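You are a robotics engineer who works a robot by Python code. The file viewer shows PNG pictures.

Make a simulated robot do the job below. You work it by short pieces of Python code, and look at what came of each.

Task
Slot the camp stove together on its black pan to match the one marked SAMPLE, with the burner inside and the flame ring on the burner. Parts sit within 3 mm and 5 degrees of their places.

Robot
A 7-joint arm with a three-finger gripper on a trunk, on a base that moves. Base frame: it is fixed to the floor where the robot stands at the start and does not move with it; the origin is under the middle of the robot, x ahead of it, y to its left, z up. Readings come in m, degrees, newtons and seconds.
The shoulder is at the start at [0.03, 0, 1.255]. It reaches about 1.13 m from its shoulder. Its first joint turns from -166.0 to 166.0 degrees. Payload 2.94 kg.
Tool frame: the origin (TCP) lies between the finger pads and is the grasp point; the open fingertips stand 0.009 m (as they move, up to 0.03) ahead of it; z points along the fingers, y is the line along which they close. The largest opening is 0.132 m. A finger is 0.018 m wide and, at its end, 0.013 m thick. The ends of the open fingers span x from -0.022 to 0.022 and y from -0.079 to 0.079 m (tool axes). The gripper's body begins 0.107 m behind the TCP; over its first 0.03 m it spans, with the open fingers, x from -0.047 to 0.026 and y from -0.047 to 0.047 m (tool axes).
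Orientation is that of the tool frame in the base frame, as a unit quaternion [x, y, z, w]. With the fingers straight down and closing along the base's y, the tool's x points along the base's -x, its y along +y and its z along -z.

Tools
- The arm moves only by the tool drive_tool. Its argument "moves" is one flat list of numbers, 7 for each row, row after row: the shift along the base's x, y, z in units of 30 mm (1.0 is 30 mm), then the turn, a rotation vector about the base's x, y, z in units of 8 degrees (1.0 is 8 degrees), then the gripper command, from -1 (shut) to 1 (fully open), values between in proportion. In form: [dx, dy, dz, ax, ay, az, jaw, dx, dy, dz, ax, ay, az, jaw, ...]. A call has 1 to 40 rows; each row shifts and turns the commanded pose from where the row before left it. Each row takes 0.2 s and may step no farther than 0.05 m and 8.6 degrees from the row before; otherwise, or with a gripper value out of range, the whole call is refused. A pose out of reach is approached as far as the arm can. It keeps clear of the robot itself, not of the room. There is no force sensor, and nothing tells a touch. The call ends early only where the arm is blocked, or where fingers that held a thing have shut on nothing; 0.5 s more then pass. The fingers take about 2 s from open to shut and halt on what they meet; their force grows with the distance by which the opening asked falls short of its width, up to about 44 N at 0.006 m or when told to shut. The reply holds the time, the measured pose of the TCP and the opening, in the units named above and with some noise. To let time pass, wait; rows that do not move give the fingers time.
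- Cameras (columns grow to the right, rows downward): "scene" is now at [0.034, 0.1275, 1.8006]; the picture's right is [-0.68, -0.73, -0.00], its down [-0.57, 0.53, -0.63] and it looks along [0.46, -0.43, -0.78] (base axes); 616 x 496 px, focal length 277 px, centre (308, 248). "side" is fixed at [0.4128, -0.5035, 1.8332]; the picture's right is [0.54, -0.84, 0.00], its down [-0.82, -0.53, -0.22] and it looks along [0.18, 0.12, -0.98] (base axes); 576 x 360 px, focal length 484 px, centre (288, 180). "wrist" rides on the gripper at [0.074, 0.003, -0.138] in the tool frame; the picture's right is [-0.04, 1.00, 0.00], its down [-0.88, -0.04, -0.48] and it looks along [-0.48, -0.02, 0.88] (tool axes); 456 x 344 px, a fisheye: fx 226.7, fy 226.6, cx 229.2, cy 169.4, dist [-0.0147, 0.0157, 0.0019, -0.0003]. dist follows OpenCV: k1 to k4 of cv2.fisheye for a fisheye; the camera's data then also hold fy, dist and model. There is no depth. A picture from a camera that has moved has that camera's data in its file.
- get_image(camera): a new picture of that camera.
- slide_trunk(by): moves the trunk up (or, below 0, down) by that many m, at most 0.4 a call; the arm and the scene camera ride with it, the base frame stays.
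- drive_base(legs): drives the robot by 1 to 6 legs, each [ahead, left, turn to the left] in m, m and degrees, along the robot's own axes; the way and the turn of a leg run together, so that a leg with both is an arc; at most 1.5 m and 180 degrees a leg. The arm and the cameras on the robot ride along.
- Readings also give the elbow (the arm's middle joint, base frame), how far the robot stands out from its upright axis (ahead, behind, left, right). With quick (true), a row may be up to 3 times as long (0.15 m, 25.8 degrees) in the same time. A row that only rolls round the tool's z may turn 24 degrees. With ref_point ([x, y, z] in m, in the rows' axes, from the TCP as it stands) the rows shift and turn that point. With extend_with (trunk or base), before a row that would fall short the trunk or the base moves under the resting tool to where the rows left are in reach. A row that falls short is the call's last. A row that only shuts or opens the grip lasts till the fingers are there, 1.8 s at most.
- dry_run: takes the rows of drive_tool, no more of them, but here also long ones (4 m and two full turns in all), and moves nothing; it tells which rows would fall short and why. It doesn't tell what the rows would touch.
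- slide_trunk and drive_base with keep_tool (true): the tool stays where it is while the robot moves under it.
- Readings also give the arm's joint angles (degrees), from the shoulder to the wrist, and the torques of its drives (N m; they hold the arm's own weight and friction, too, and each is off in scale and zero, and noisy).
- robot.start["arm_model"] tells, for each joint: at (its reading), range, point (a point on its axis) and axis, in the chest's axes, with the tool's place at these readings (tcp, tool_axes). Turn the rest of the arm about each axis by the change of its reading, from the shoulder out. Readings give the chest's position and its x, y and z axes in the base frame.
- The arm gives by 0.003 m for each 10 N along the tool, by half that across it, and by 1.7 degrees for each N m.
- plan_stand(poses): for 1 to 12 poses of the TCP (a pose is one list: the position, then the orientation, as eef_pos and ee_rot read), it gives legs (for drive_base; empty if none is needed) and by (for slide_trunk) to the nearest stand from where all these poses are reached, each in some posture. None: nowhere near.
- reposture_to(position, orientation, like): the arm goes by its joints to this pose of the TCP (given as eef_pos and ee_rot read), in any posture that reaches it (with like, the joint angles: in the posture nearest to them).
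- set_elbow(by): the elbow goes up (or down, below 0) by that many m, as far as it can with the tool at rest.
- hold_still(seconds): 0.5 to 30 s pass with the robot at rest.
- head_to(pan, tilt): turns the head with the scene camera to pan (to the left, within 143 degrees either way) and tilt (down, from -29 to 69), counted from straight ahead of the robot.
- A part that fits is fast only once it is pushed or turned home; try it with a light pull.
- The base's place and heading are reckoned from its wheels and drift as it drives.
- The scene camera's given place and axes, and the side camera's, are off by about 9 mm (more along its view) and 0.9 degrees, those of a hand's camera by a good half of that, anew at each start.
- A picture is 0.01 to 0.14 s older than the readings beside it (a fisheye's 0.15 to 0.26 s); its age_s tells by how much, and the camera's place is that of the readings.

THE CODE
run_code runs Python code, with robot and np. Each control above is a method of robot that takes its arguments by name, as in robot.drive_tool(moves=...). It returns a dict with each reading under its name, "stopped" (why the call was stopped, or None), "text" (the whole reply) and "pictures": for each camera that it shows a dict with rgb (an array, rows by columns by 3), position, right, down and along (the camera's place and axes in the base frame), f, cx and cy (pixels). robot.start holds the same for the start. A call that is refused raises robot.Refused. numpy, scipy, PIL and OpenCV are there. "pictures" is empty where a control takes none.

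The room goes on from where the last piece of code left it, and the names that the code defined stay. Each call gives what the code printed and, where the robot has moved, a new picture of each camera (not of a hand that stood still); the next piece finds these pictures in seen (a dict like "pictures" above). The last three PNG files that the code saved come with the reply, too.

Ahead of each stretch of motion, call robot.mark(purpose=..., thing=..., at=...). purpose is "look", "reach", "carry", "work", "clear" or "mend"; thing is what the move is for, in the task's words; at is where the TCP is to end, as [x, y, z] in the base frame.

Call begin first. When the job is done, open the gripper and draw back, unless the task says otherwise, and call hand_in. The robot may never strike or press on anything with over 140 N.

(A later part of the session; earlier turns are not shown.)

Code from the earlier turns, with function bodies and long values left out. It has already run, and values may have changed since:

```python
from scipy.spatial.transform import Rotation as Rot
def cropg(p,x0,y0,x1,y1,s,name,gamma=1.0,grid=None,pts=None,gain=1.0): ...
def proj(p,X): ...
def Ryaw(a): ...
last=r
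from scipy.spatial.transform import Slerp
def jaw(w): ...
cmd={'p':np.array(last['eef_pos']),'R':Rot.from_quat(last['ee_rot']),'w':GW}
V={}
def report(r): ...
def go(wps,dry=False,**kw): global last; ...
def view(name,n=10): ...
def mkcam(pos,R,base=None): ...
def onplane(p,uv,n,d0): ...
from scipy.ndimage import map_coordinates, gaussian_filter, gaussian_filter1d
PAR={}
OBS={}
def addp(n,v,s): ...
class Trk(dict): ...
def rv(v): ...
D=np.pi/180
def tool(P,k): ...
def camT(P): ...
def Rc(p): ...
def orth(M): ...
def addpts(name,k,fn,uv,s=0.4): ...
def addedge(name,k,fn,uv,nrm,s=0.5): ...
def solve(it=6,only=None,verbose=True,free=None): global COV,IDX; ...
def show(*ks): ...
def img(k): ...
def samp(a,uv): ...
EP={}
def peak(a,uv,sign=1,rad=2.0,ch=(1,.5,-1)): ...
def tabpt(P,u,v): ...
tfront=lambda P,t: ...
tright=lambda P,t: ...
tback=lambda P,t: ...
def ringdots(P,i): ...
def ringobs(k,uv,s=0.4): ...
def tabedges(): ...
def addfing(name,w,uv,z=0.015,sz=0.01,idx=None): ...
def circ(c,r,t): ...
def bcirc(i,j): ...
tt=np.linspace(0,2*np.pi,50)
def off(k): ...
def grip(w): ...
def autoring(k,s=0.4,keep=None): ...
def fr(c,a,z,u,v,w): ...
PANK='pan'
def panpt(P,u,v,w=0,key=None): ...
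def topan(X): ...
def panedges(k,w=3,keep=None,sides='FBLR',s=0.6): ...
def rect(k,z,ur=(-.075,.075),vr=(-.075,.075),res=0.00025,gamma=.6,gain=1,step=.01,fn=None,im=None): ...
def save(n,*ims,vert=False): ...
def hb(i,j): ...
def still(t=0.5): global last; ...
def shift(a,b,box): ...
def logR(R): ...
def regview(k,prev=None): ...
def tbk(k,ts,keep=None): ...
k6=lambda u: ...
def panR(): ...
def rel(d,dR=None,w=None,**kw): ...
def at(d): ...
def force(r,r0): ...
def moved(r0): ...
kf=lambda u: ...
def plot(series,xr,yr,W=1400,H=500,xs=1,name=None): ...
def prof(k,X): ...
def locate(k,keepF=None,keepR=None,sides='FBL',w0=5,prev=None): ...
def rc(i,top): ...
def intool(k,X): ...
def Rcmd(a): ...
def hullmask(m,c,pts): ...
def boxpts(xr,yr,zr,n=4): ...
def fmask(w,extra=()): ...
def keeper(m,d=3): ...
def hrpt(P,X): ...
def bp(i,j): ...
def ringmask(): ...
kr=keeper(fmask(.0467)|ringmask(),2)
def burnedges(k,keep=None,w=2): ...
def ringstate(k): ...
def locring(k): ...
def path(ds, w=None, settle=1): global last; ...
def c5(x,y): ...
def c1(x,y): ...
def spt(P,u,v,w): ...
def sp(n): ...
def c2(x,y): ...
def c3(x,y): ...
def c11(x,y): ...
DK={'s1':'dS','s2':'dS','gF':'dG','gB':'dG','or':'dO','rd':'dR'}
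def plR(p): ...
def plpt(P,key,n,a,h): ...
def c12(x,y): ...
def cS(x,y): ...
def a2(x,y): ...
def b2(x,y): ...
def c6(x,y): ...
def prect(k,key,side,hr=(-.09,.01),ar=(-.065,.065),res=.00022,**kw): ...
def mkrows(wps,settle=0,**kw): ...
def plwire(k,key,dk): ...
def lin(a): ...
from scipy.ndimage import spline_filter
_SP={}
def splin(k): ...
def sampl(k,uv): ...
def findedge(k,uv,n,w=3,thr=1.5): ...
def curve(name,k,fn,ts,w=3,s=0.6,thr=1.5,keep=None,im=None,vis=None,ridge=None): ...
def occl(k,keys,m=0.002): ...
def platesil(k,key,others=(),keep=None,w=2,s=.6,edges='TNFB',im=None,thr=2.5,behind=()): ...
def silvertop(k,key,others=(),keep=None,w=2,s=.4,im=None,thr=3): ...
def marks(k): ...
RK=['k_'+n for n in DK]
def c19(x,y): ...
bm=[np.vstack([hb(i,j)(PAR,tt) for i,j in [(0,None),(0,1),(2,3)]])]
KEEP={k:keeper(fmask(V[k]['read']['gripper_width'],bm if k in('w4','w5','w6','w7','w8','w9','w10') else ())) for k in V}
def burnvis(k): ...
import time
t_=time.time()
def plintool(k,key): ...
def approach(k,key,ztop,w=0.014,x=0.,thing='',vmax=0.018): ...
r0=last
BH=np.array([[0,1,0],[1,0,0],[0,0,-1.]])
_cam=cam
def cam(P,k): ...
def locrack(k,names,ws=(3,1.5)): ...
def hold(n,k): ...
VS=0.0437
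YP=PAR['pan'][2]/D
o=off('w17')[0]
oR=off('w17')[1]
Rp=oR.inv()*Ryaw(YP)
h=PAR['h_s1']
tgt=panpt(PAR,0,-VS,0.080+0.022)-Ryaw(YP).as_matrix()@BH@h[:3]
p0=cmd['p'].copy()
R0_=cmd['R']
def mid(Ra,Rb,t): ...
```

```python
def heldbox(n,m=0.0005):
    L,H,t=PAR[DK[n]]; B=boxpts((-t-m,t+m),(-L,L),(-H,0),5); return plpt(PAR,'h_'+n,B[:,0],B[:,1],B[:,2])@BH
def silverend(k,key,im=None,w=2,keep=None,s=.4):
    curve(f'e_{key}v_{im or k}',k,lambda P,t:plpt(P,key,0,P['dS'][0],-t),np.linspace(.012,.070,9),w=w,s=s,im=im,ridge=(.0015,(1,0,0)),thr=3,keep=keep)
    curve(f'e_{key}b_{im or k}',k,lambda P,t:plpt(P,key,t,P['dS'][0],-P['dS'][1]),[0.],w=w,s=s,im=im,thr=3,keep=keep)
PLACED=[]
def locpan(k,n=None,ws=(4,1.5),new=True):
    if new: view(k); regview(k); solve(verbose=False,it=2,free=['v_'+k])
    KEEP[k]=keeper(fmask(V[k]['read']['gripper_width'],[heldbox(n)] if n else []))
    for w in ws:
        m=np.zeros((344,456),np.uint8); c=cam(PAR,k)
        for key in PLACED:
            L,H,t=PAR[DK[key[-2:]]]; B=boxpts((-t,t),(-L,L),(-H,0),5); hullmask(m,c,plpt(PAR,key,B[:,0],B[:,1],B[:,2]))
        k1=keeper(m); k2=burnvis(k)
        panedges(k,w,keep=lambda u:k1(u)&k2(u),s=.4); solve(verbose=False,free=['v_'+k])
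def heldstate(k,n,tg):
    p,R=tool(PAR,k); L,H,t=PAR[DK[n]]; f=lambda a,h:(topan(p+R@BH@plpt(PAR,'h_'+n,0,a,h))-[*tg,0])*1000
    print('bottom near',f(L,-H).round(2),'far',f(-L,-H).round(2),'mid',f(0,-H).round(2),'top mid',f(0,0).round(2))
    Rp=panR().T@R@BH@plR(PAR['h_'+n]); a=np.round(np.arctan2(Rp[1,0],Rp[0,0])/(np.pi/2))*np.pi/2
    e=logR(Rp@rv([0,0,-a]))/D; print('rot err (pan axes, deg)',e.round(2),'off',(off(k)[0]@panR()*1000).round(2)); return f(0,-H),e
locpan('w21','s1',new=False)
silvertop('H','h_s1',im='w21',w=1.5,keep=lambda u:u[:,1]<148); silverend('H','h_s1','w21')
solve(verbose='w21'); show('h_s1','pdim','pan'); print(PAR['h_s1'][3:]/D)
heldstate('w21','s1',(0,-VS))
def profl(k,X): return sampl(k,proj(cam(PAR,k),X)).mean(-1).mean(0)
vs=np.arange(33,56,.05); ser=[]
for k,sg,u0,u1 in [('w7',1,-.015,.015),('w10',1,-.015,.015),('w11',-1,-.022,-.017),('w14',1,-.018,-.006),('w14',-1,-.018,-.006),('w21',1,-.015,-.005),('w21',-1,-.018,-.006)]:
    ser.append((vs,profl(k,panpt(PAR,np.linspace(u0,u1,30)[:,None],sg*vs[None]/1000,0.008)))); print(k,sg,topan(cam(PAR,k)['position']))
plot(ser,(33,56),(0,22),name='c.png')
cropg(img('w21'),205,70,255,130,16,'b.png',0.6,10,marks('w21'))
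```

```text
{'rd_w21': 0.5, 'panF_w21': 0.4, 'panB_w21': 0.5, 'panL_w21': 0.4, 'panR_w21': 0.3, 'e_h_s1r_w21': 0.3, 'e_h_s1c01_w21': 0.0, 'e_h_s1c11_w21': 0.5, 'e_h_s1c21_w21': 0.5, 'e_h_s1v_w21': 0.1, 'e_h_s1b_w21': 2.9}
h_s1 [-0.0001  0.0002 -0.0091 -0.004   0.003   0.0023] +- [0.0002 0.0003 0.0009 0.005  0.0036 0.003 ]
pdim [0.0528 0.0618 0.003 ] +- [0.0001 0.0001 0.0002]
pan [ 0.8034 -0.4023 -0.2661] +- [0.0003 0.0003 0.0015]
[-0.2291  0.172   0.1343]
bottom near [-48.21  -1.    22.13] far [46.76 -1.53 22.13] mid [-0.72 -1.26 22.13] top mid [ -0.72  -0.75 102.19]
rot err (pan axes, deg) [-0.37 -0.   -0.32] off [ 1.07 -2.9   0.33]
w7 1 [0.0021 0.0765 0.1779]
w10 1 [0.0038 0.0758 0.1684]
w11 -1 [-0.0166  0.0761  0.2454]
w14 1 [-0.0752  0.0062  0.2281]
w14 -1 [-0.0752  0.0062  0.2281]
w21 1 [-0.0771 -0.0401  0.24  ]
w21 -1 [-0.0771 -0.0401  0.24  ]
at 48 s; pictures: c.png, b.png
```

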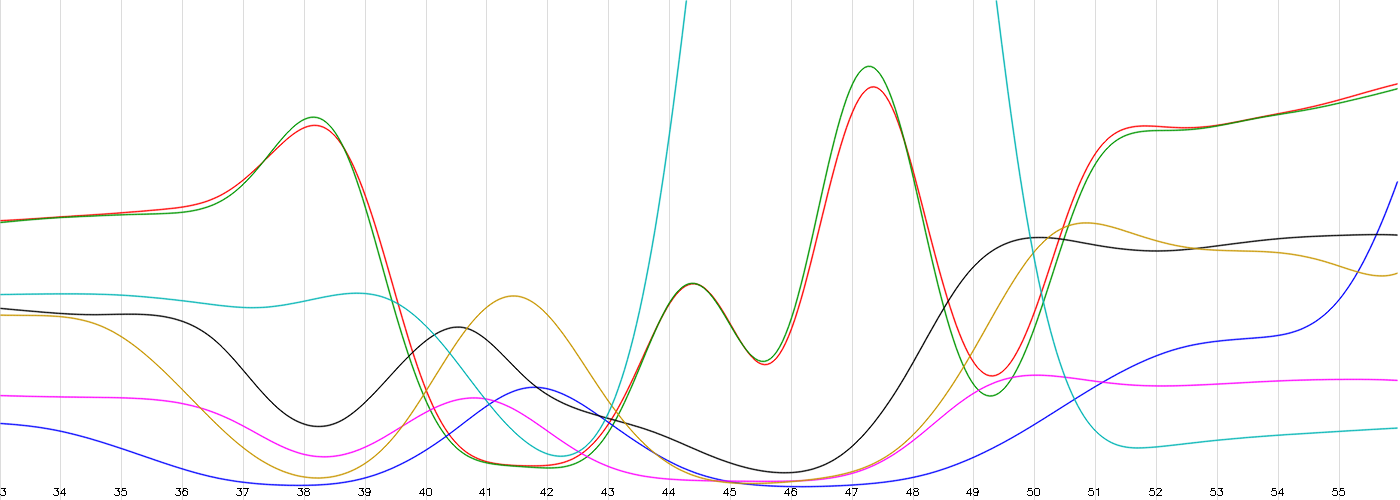

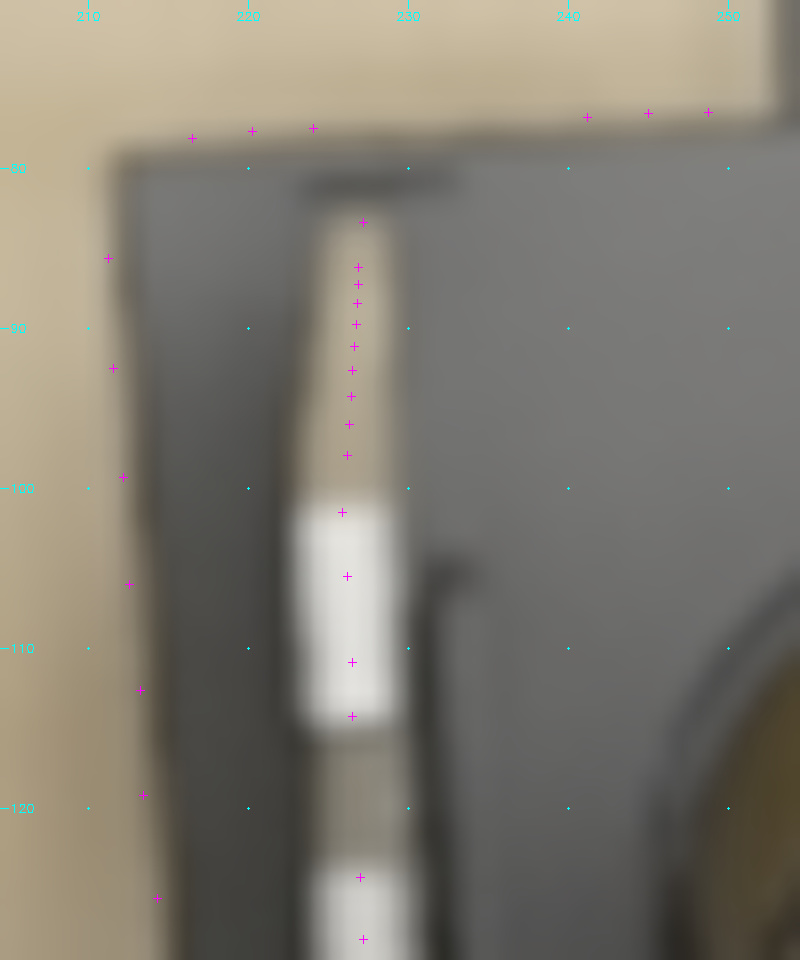

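```python
VS=0.04385
print(proj(cam(PAR,'H'),plpt(PAR,'h_s1',0,PAR['dS'][0],-PAR['dS'][1])),EP['e_h_s1b_w21'])
def correct(k,n,tg,zto,thing,steps=(.45,.35,.2),gain=1.0,rot=True,purpose='carry',lat=(.7,.3)):
    b,e=heldstate(k,n,tg); e=e*(1 if rot else 0); p,R=tool(PAR,k); arm=panR().T@R@BH@plpt(PAR,'h_'+n,0,0,-PAR[DK[n]][1])*1000
    d=np.array([-b[0]*gain,-b[1]*gain,zto-b[2]])-np.cross(-e*D,arm); print('cmd',d.round(2),(-e).round(2))
    robot.mark(purpose=purpose,thing=thing,at=at(d)); lat=list(lat)+[0]*len(steps)
    path([[d[0]*lat[i],d[1]*lat[i],d[2]*s,*(-e*lat[i])] for i,s in enumerate(steps)])
FREF=V['w21']['read']
correct('w21','s1',(0,-VS),10,'steel side plate')
locpan('w22','s1'); heldstate('w22','s1',(0,-VS))
cropg(img('w22'),205,70,255,130,16,'b.png',0.6,10,marks('w22'))
```

```text
[227.0729  84.5729] ('w21', array([[227.2299,  83.4067]]))
bottom near [-48.21  -0.85  22.13] far [46.76 -1.38 22.13] mid [-0.72 -1.11 22.13] top mid [ -0.72  -0.6  102.19]
rot err (pan axes, deg) [-0.37 -0.   -0.32] off [ 1.07 -2.9   0.33]
cmd [  0.72   0.54 -12.13] [0.37 0.   0.32]
t 49.1 pos [ 0.7914 -0.443   0.9037] err mm [-0.4 -1.5  1.9] deg [ 0.25 -0.21  0.19] w 0.0023 stopped None
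   q [16.6, 48.0, 21.2, 66.8, 0.6, 43.4, -1.9] tau [-0.62, -36.41, -23.77, -10.08, 0.2, 0.19, -0.08] chest [0.0819, -0.2454, 1.2545]
moved [  0.42   1.88 -12.3 ] F [-0.3  0.5  0.9]
bottom near [-49.09   0.63  10.86] far [45.88  0.86 10.96] mid [-1.61  0.74 10.91] top mid [-1.69  0.57 90.97]
rot err (pan axes, deg) [ 0.13 -0.06  0.14] off [-0.62 -2.35  1.24]
at 49 s; pictures: scene, wrist, side, b.png
```

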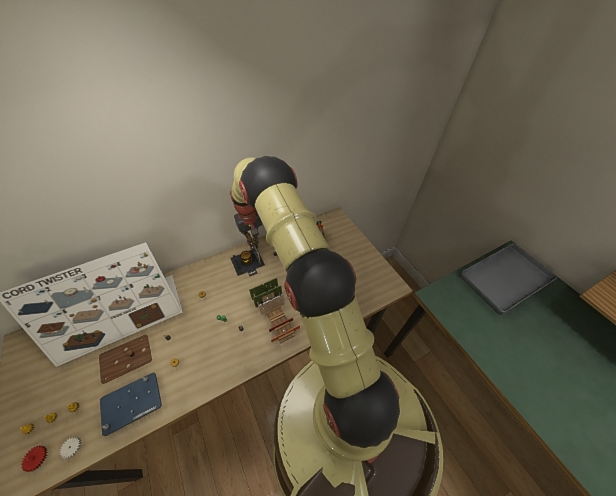

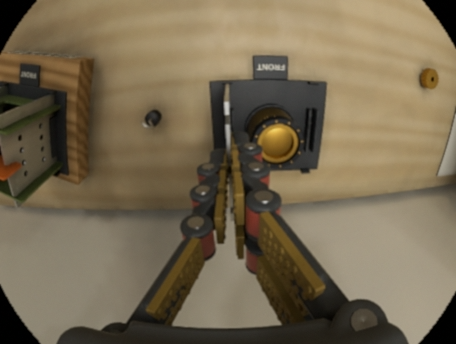

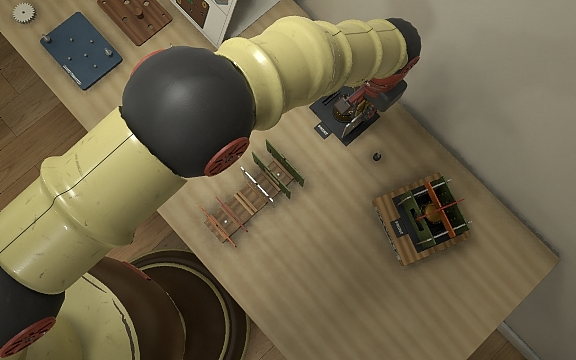

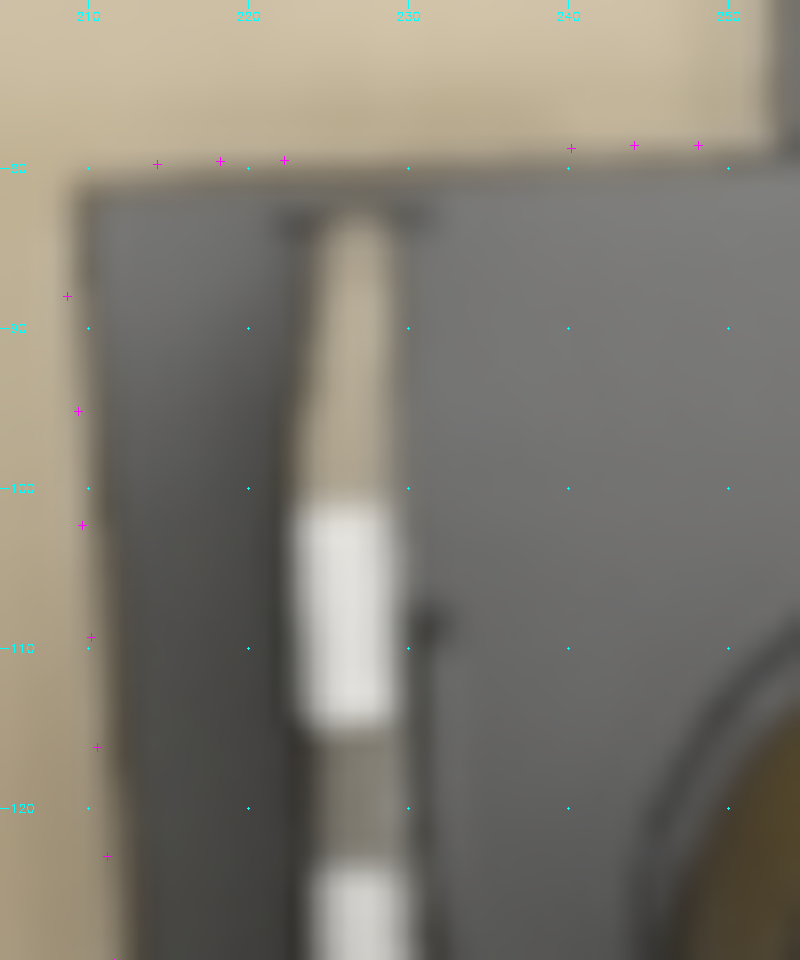

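```python
robot.mark(purpose='carry',thing='steel side plate',at=at([1.3,-.5,-9]))
path([[1.3,-.5,-1],[0,0,-2],[0,0,-3],[0,0,-3]])
locpan('w23','s1'); heldstate('w23','s1',(0,-VS))
cropg(img('w23'),195,60,345,190,8,'b.png',0.6,10,marks('w23'))
```

```text
t 50.3 pos [ 0.7931 -0.4448  0.8941] err mm [ 0.2 -2.5  1.3] deg [0.28 0.02 0.07] w 0.0023 stopped None
   q [16.7, 49.3, 21.1, 65.9, 0.6, 43.4, -2.0] tau [-0.1, -37.97, -23.7, -9.9, 0.24, 0.22, -0.09] chest [0.0822, -0.2454, 1.2545]
moved [ 2.11 -1.29 -9.6 ] F [ 0.4  0.8 -0.5]
bottom near [-47.09   0.5    2.49] far [47.89  0.72  2.3 ] mid [0.4  0.61 2.39] top mid [ 0.56  0.43 82.45]
rot err (pan axes, deg) [0.12 0.11 0.13] off [ 0.35 -1.98  1.72]
at 50 s; pictures: scene, wrist, side, b.png
```

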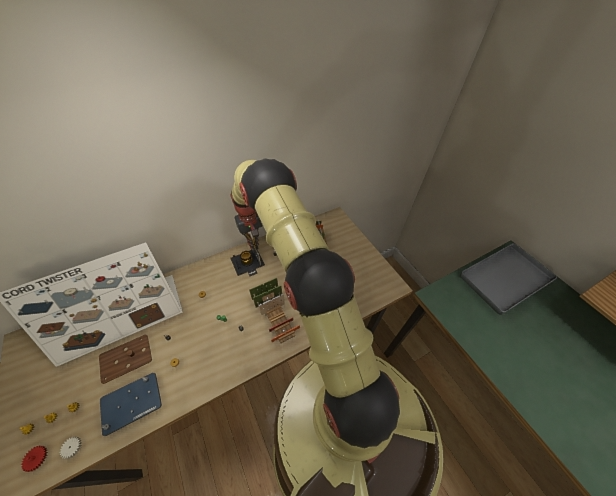

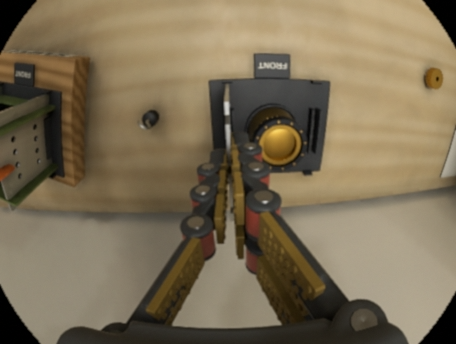

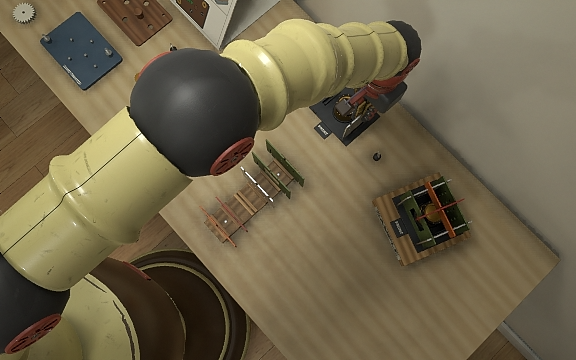

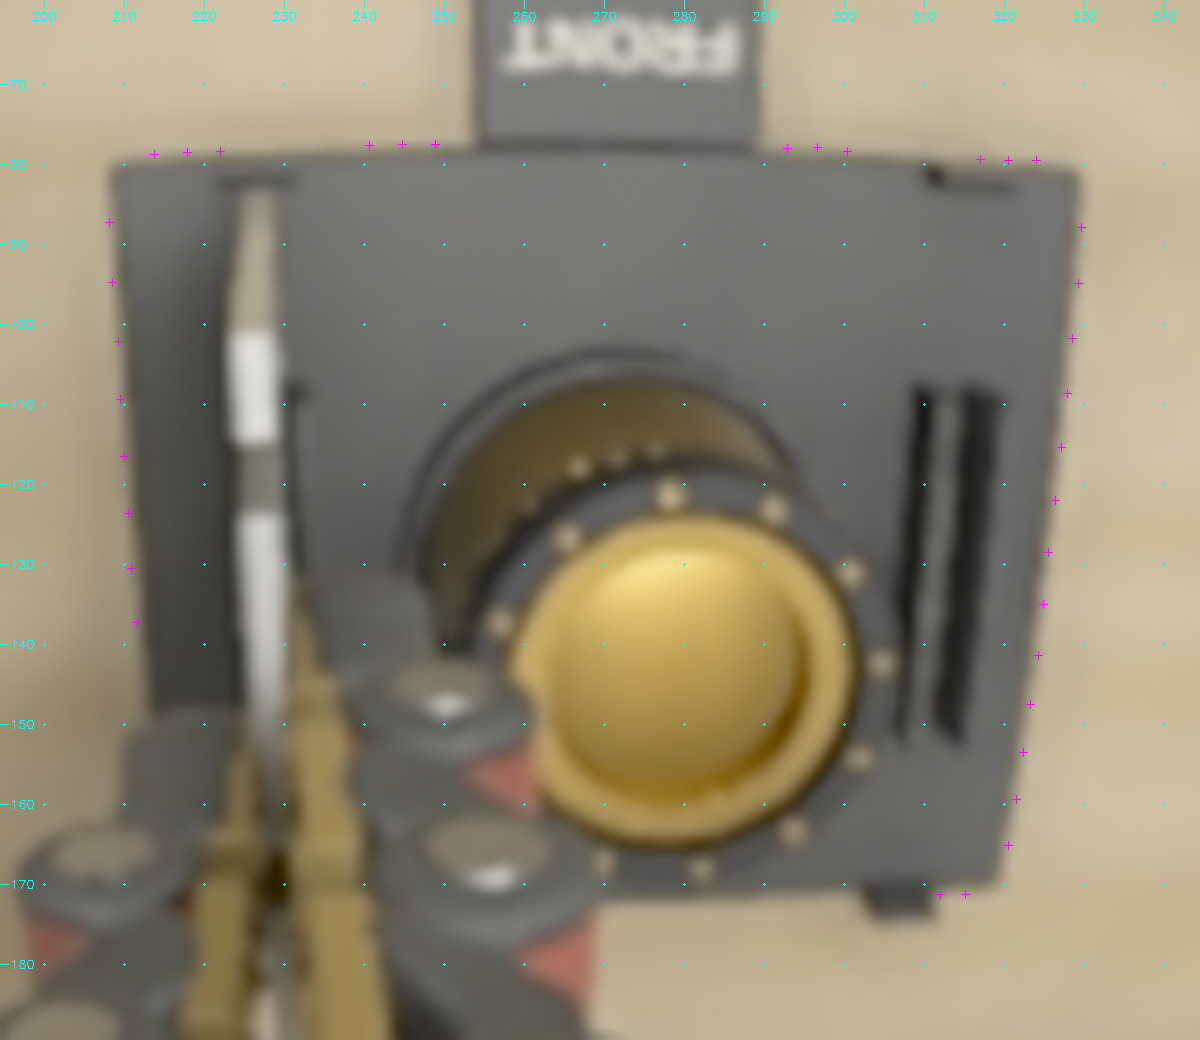

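```python
robot.mark(purpose='work',thing='steel side plate',at=at([-.2,-.3,-5]))
path([[-.2,-.3,-2.5],[0,0,-2.5]])
locpan('w24','s1'); heldstate('w24','s1',(0,-VS))
print(shift(img('w23'),img('w24'),(220,96,232,130)))
cropg(img('w24'),195,60,345,190,8,'b.png',0.6,10,marks('w24'))
```

```text
t 50.9 pos [ 0.791  -0.4462  0.8913] err mm [-1.6 -3.6  3.5] deg [ 0.38 -0.11  0.19] w 0.0023 stopped None
   q [16.7, 49.7, 21.1, 65.5, 0.6, 43.4, -2.1] tau [-0.66, -33.99, -22.31, -9.68, 0.16, -0.2, -0.03] chest [0.0813, -0.2448, 1.2536]
moved [-1.66 -1.9  -2.8 ] F [-1.8  0.6  5. ]
bottom near [-47.29  -0.29  -0.5 ] far [47.68 -0.1  -0.56] mid [ 0.2  -0.2  -0.53] top mid [ 0.25 -0.46 79.52]
rot err (pan axes, deg) [0.19 0.04 0.12] off [ 0.23 -2.58  3.79]
[-0.0344  0.0024]
at 51 s; pictures: scene, wrist, side, b.png
```

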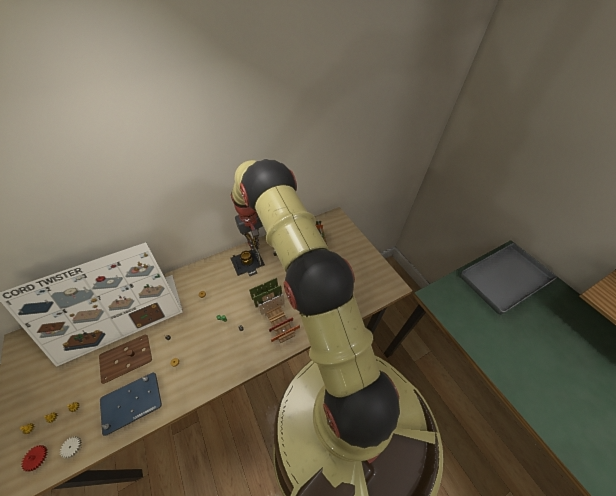

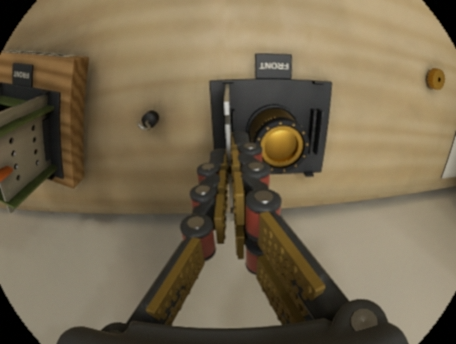

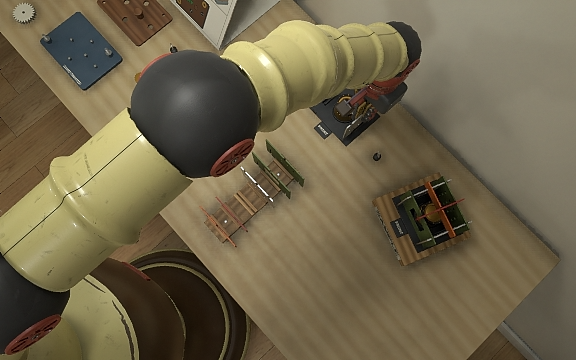

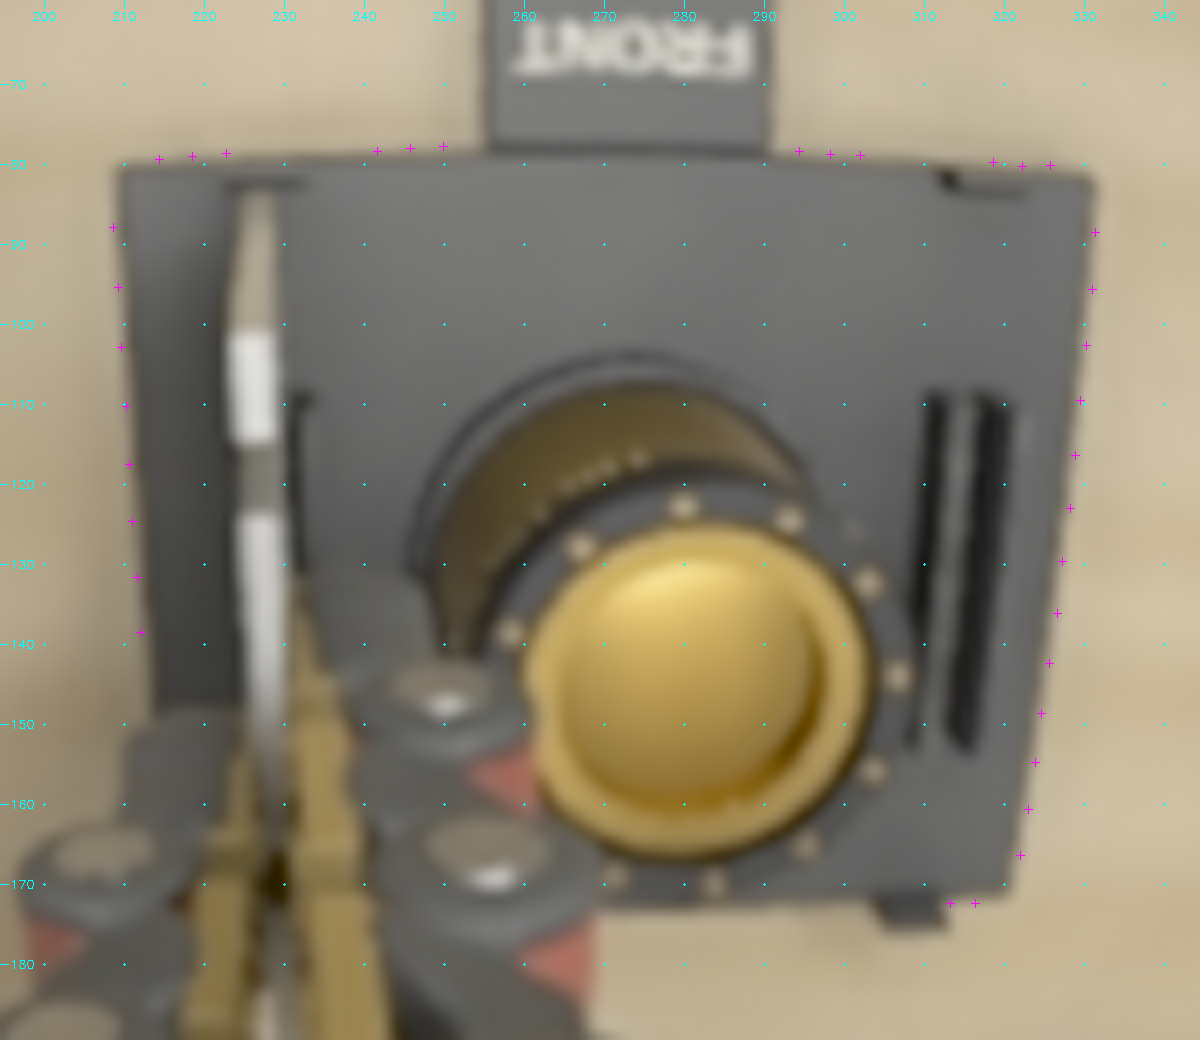

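```python
def release(thing,up=40,unload=1.5,w=0.016):
    global last
    robot.mark(purpose='clear',thing=thing,at=at([0,0,up+unload]))
    rows=[0,0,unload/30,0,0,0,jaw(cmd['w']), 0,0,0,0,0,0,jaw(w)]
    for s in (.2,.45,.35): rows+=[0,0,up*s/30,0,0,0,jaw(w)]
    cmd['p']=cmd['p']+[0,0,(up+unload)/1000]; cmd['w']=w
    last=robot.drive_tool(moves=[float(x) for x in rows]); report(last)
    if last['stopped']: print(last['text'])
release('steel side plate')
def placed(n,u,v,yaw,h=0.080):
    addp('p_'+n,[*panpt(PAR,u,v,h),PAR[PANK][2]+yaw*D,0,0],[.005,.005,.003,2*D,4*D,1*D]); PLACED.append('p_'+n)
def plstate(n):
    L,H,t=PAR[DK[n]]; f=lambda a,h:(topan(plpt(PAR,'p_'+n,0,a,h))*1000).round(2); print(n,'top',f(L,0),f(0,0),f(-L,0),'bottom mid',f(0,-H))
placed('s1',0,-VS,90)
locpan('w25')
cropg(img('w25'),185,50,345,215,6.5,'b.png',0.6,10,plwire('w25','p_s1','dS'))
cropg(img('w25'),185,50,345,215,6.5,'a.png',0.6,10)
```

```text
t 53.0 pos [ 0.7925 -0.4453  0.931 ] err mm [-0.1 -2.7  1.7] deg [0.39 0.   0.19] w 0.016 stopped None
   q [16.7, 46.2, 20.4, 67.2, 0.6, 45.9, -2.0] tau [-0.33, -36.53, -24.56, -10.71, 0.24, 0.36, -0.14] chest [0.0825, -0.2462, 1.253]
at 53 s; pictures: scene, wrist, side, b.png, a.png
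```

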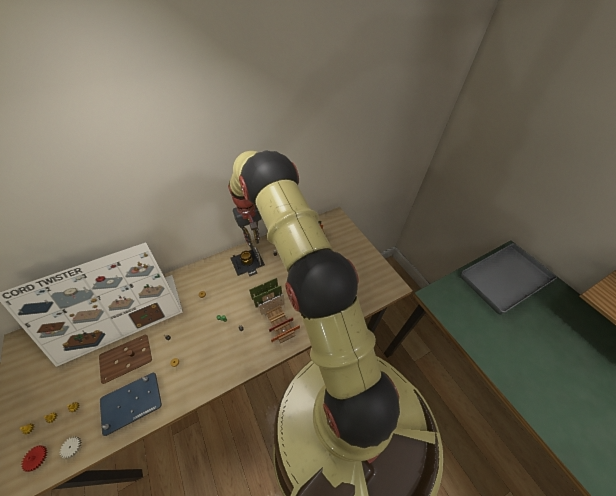

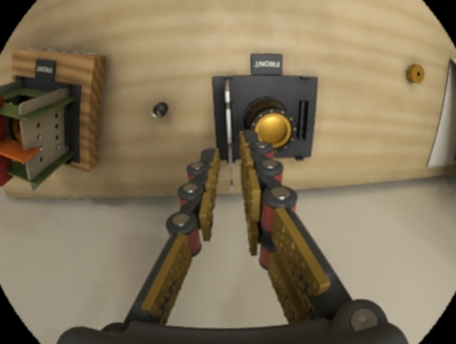

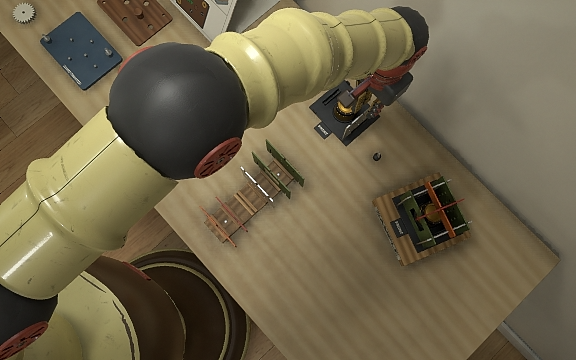

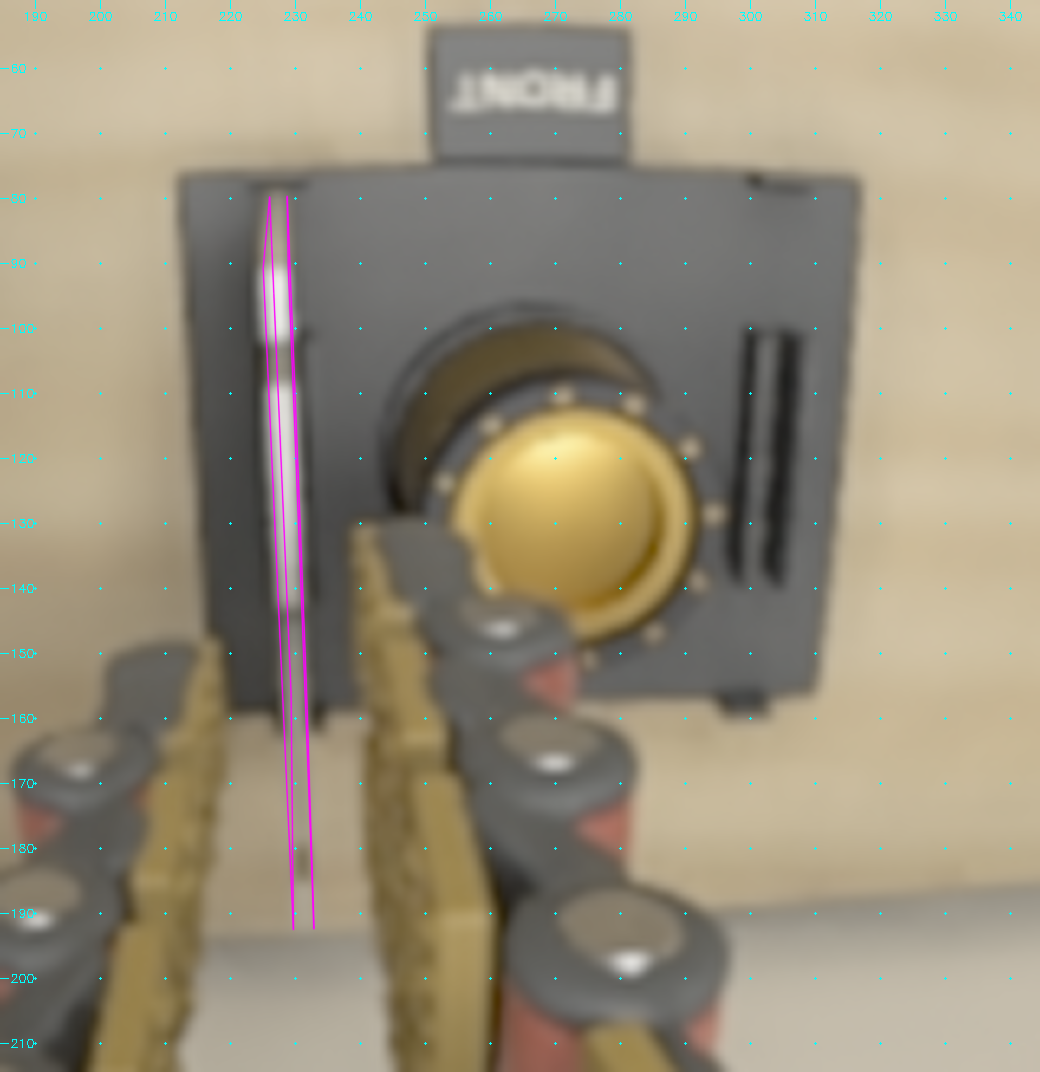

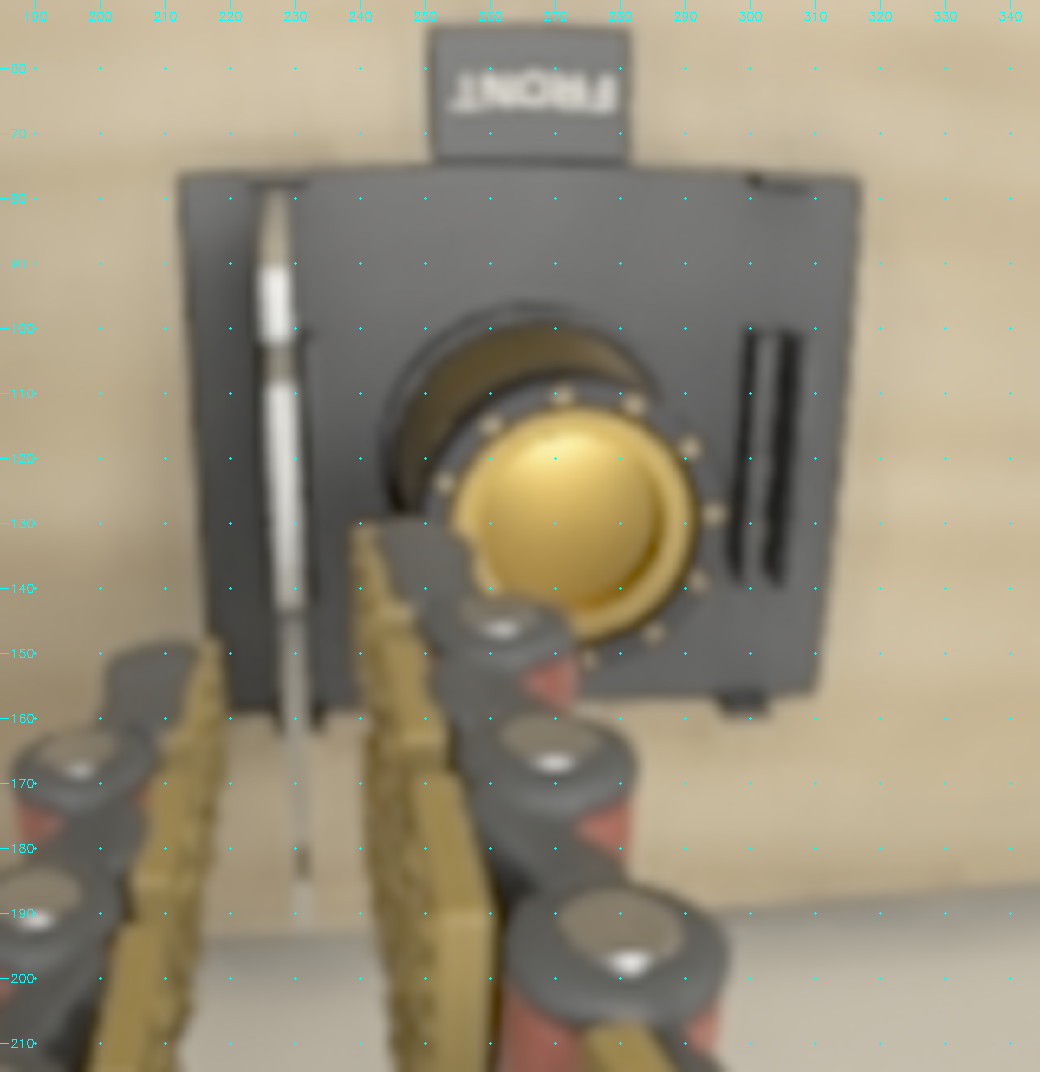

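```python
OBS.pop('e_h_s1b_w21',None)
def silverend(k,key,im=None,w=2,keep=None,s=.4):
    curve(f'e_{key}v_{im or k}',k,lambda P,t:plpt(P,key,0,P['dS'][0]+.0014,-t),np.linspace(.012,.066,9),w=w,s=s,im=im,ridge=(.0015,(1,0,0)),thr=3,keep=keep)
silvertop('w25','p_s1',keep=lambda u:u[:,1]<146); silverend('w25','p_s1')
def onpan(n,h=0.):
    OBS['onpan_'+n]=lambda P:np.array([(P['p_'+n][2]-P[DK[n]][1]-P['table'][2]-P['pdim'][2]-h)/.0002,P['p_'+n][5]/(.1*D)])
onpan('s1'); solve(verbose=False,free=['p_s1']); plstate('s1')
def torack(n,ref,thing,above=0.046,w=0.016):
    o,oR=off(ref); Rg=oR.inv()*Ryaw(PAR['k_'+n][3]/D-90); tgt=PAR['k_'+n][:3]+[0,0,above]
    robot.mark(purpose='reach',thing=thing,at=[float(x) for x in tgt])
    p0=cmd['p'].copy(); p1=tgt-o; Ra=cmd['R']; zt=max(0.955,p0[2]+.01)
    a=p0+(p1-p0)*.12; a[2]=zt; b=p0+(p1-p0)*.92; b[2]=max(p1[2]+.02,min(zt,p1[2]+.04))
    go([(a,mid(Ra,Rg,.12),w),(b,mid(Ra,Rg,.97),w),(p1,Rg,w)],blend=0.04,amax=8.2,settle=1)
torack('s2','w19','steel side plate')
view('w26'); regview('w26'); solve(verbose=False,it=2,free=['v_w26'])
locrack('w26',['s2','gF','gB','or','rd']); solve(verbose='w26',it=3)
plintool('w26','k_s2'); print(off('w26')[0]*1000)
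cropg(img('w26'),90,60,456,240,4.5,'b.png',0.7,10,marks('w26'))
```

```text
s1 top [-47.21 -43.96  80.04] [  0.27 -43.74  80.03] [ 47.76 -43.53  80.03] bottom mid [  0.27 -43.68  -0.02]
t 56.7 pos [ 0.5454 -0.3443  0.935 ] err mm [ 0.1 -1.4  0.6] deg [-0.06 -0.29  0.16] w 0.016 stopped None
   q [13.0, 14.9, 37.1, 106.7, -0.2, 21.1, 91.9] tau [0.0, -22.11, -18.17, -6.14, 0.28, 0.3, -0.13] chest [0.0792, -0.2449, 1.2542]
{'rd_w26': 0.6, 'tf_w26': 0.2, 'e_k_s2r_w26': 0.2, 'e_k_s2c01_w26': 0.0, 'e_k_s2c0-1_w26': 0.3, 'e_k_s2c11_w26': 0.2, 'e_k_s2c21_w26': 0.0, 'e_k_s2c31_w26': 0.0, 'e_k_s2c3-1_w26': 0.2, 'e_k_gFB-1_w26': 0.0, 'e_k_gFT1_w26': 0.4, 'e_k_gFN1_w26': 0.3, 'e_k_gBF-1_w26': 0.1, 'e_k_gBB-1_w26': 0.2, 'e_k_gBT1_w26': 0.2, 'e_k_gBN1_w26': 0.1, 'e_k_orT-1_w26': 0.3, 'e_k_orN-1_w26': 0.2, 'e_k_orF1_w26': 0.2, 'e_k_orB1_w26': 0.9, 'e_k_rdT-1_w26': 0.9, 'e_k_rdN-1_w26': 0.3, 'e_k_rdF1_w26': 0.3, 'e_k_rdB1_w26': 0.8}
k_s2 in tool [-0.7984  0.1516 48.8965] along [57.2954 -0.1748 -0.0933] up [ -0.0933  -0.0094 -57.2957]
[ 0.9178 -0.8659  2.4234]
at 57 s; pictures: scene, wrist, side, b.png
```

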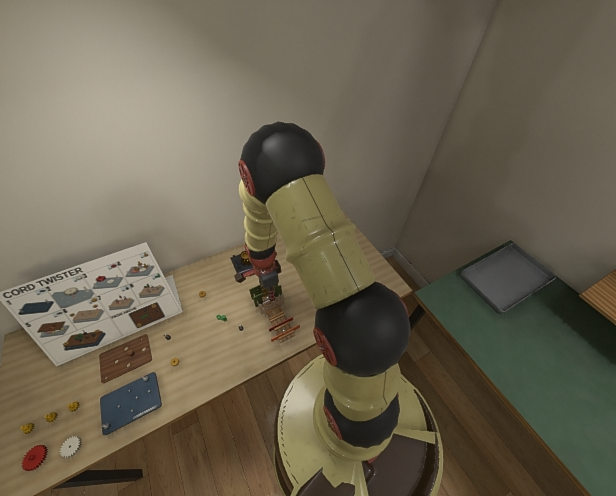

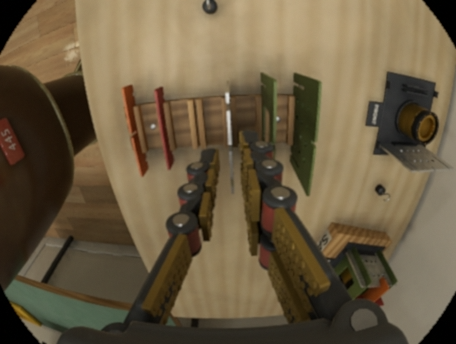

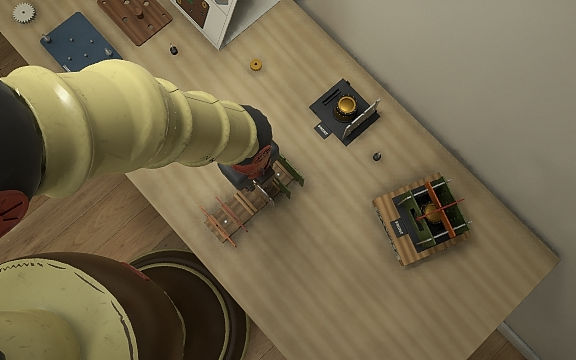

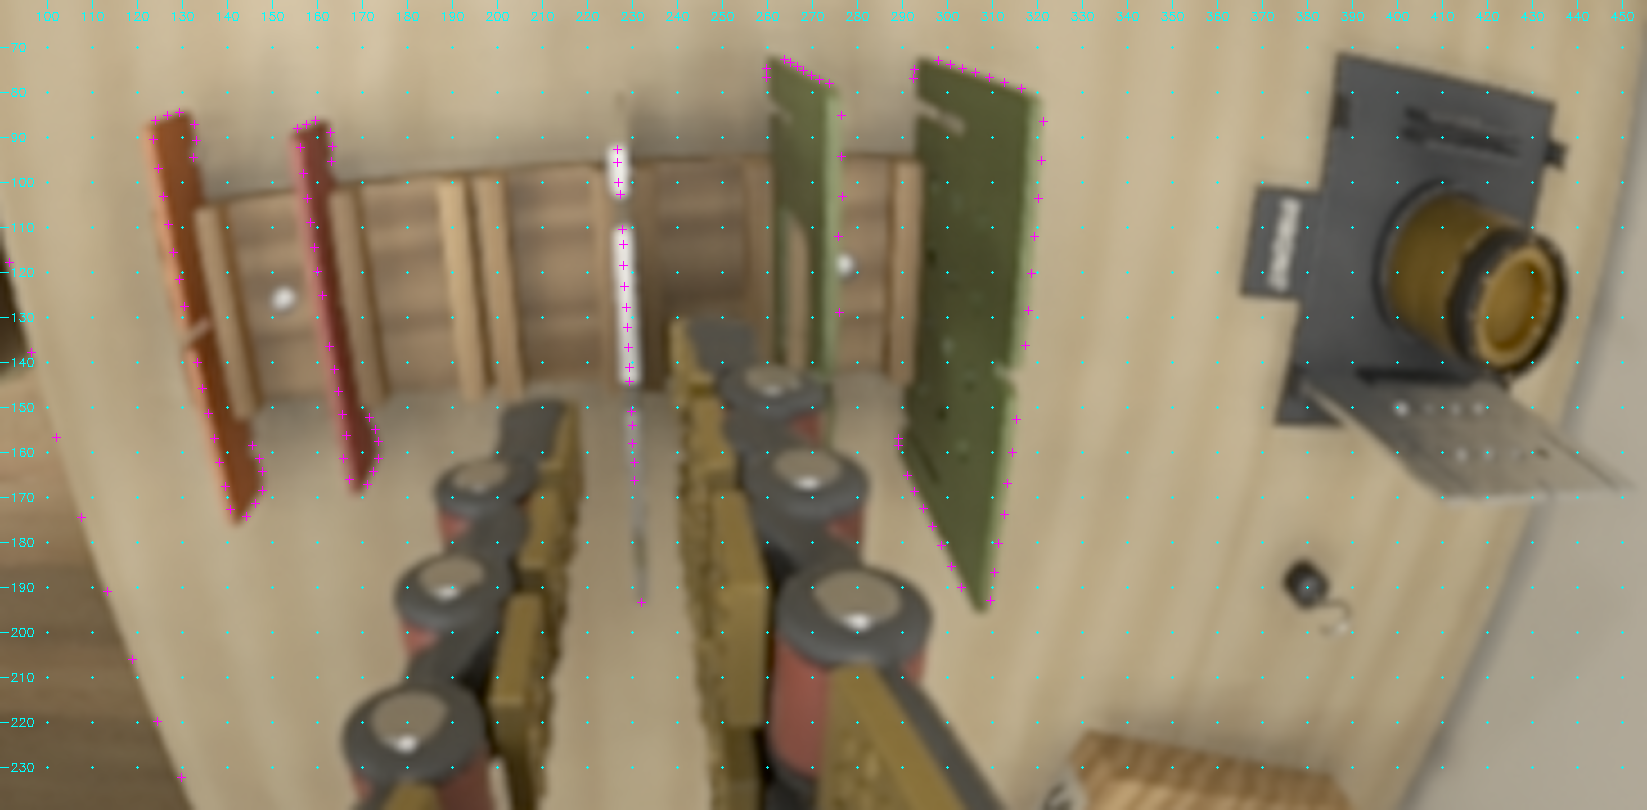

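```python
approach('w26','k_s2',0.009,w=0.016,thing='steel side plate')
r0=last; grip(0.0); print(moved(r0),force(last,r0))
view('w27'); regview('w27'); solve(verbose=False,it=2,free=['v_w27'])
locrack('w27',['gF','gB','or','rd']); hold('s2','w27')
for w in (2,1.5): silvertop('H','h_s2',im='w27',w=w,keep=lambda u:u[:,1]<168); solve(verbose='h_s2',free=['h_s2','v_w27'])
show('h_s2'); print(PAR['h_s2'][3:]/D)
def meanoff(ks): return np.mean([off(k)[0] for k in ks],0), Rot.concatenate([off(k)[1] for k in ks]).mean()
def carry(n,u,v,zb,yaw,refs,thing,lift=0.115,zover=0.995):
    o,oR=meanoff(refs); Rw=Ryaw(PAR[PANK][2]/D+yaw); Rp=oR.inv()*Rw
    tgt=panpt(PAR,u,v,PAR[DK[n]][1]+zb)-Rw.as_matrix()@BH@PAR['h_'+n][:3]
    robot.mark(purpose='carry',thing=thing,at=[float(x) for x in tgt])
    go([(cmd['p']+[0,0,lift],cmd['R'],0),(np.r_[(tgt-o)[:2],zover],Rp,0),(tgt-o,Rp,0)],blend=0.02,amax=8.2,settle=1)
assert 0.001<last['gripper_width']<0.004 and abs(PAR['h_s2'][1])<0.003
carry('s2',0,VS,0.014,0,['w21','w22','w23'],'steel side plate',zover=1.005)
locpan('w28','s2'); FREF=last
silvertop('H','h_s2',im='w28',w=1.5,keep=lambda u:u[:,1]<148); silverend('H','h_s2','w28')
solve(verbose='w28',free=['h_s2','v_w27','v_w28']); show('h_s2'); print(PAR['h_s2'][3:]/D)
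heldstate('w28','s2',(0,VS))
cropg(img('w28'),80,50,270,220,6,'b.png',0.6,10,marks('w28')+plwire('w28','p_s1','dS'))
```

```text
d [ -0.0762  -0.8721 -39.8951] dR [ 0.0879 -0.0324  0.1748]
t 57.9 pos [ 0.5441 -0.3464  0.8951] err mm [-1.1 -2.7  0.6] deg [-0.13 -0.09 -0.02] w 0.016 stopped None
   q [13.3, 19.1, 39.2, 104.4, -0.3, 17.1, 91.7] tau [0.0, -23.63, -17.65, -5.32, 0.14, 0.16, -0.08] chest [0.0795, -0.2451, 1.2542]
[ -0.7   -2.37 -39.9 ] [ 0.8  0.5 -1.4]
t 59.3 pos [ 0.5462 -0.3467  0.896 ] err mm [ 1.  -3.   1.5] deg [-0.22 -0.16 -0.02] w 0.0024 stopped None
   q [13.4, 19.3, 39.2, 104.2, -0.3, 17.2, 91.7] tau [0.12, -24.01, -18.08, -4.97, 0.21, 0.21, -0.1] chest [0.0795, -0.245, 1.2542]
[2.11 0.26 0.9 ] [ 0.5 -0.  -1.4]
{'e_h_s2r_w27': 0.3, 'e_h_s2c01_w27': 0.0, 'e_h_s2c11_w27': 0.2, 'e_h_s2c21_w27': 0.8, 'e_h_s2c31_w27': 1.7}
{'e_h_s2r_w27': 0.4, 'e_h_s2c01_w27': 0.0, 'e_h_s2c11_w27': 0.2, 'e_h_s2c21_w27': 0.7, 'e_h_s2c31_w27': 1.8}
h_s2 [-0.0001  0.0027 -0.0073 -0.0041  0.      0.0018] +- [0.0002 0.0002 0.0003 0.0063 0.0175 0.003 ]
[-0.2358  0.0002  0.1046]
t 63.5 pos [ 0.8192 -0.3619  0.9044] err mm [ 1.3 -3.8  1.2] deg [ 0.26 -0.24  0.15] w 0.0024 stopped None
   q [9.7, 48.8, 21.6, 64.3, 0.2, 44.9, 5.5] tau [-0.6, -36.79, -24.3, -10.65, 0.14, 0.36, -0.07] chest [0.0835, -0.245, 1.2549]
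{'rd_w28': 0.5, 'panF_w28': 0.2, 'panB_w28': 0.8, 'panL_w28': 0.4, 'e_h_s2r_w28': 0.2, 'e_h_s2c01_w28': 0.0, 'e_h_s2c11_w28': 0.7, 'e_h_s2c21_w28': 0.5, 'e_h_s2v_w28': 0.4}
h_s2 [-0.0002  0.0027 -0.0074 -0.0079  0.0008  0.0018] +- [0.0002 0.0001 0.0003 0.0047 0.0036 0.003 ]
[-0.4543  0.0481  0.1017]
bottom near [-45.81  -1.64  13.54] far [49.09 -2.28 13.49] mid [ 1.64 -1.96 13.51] top mid [ 1.68 -1.94 93.43]
rot err (pan axes, deg) [-0.01  0.03 -0.39] off [ 1.99 -4.41  0.54]
at 63 s; pictures: scene, wrist, side, b.png
```

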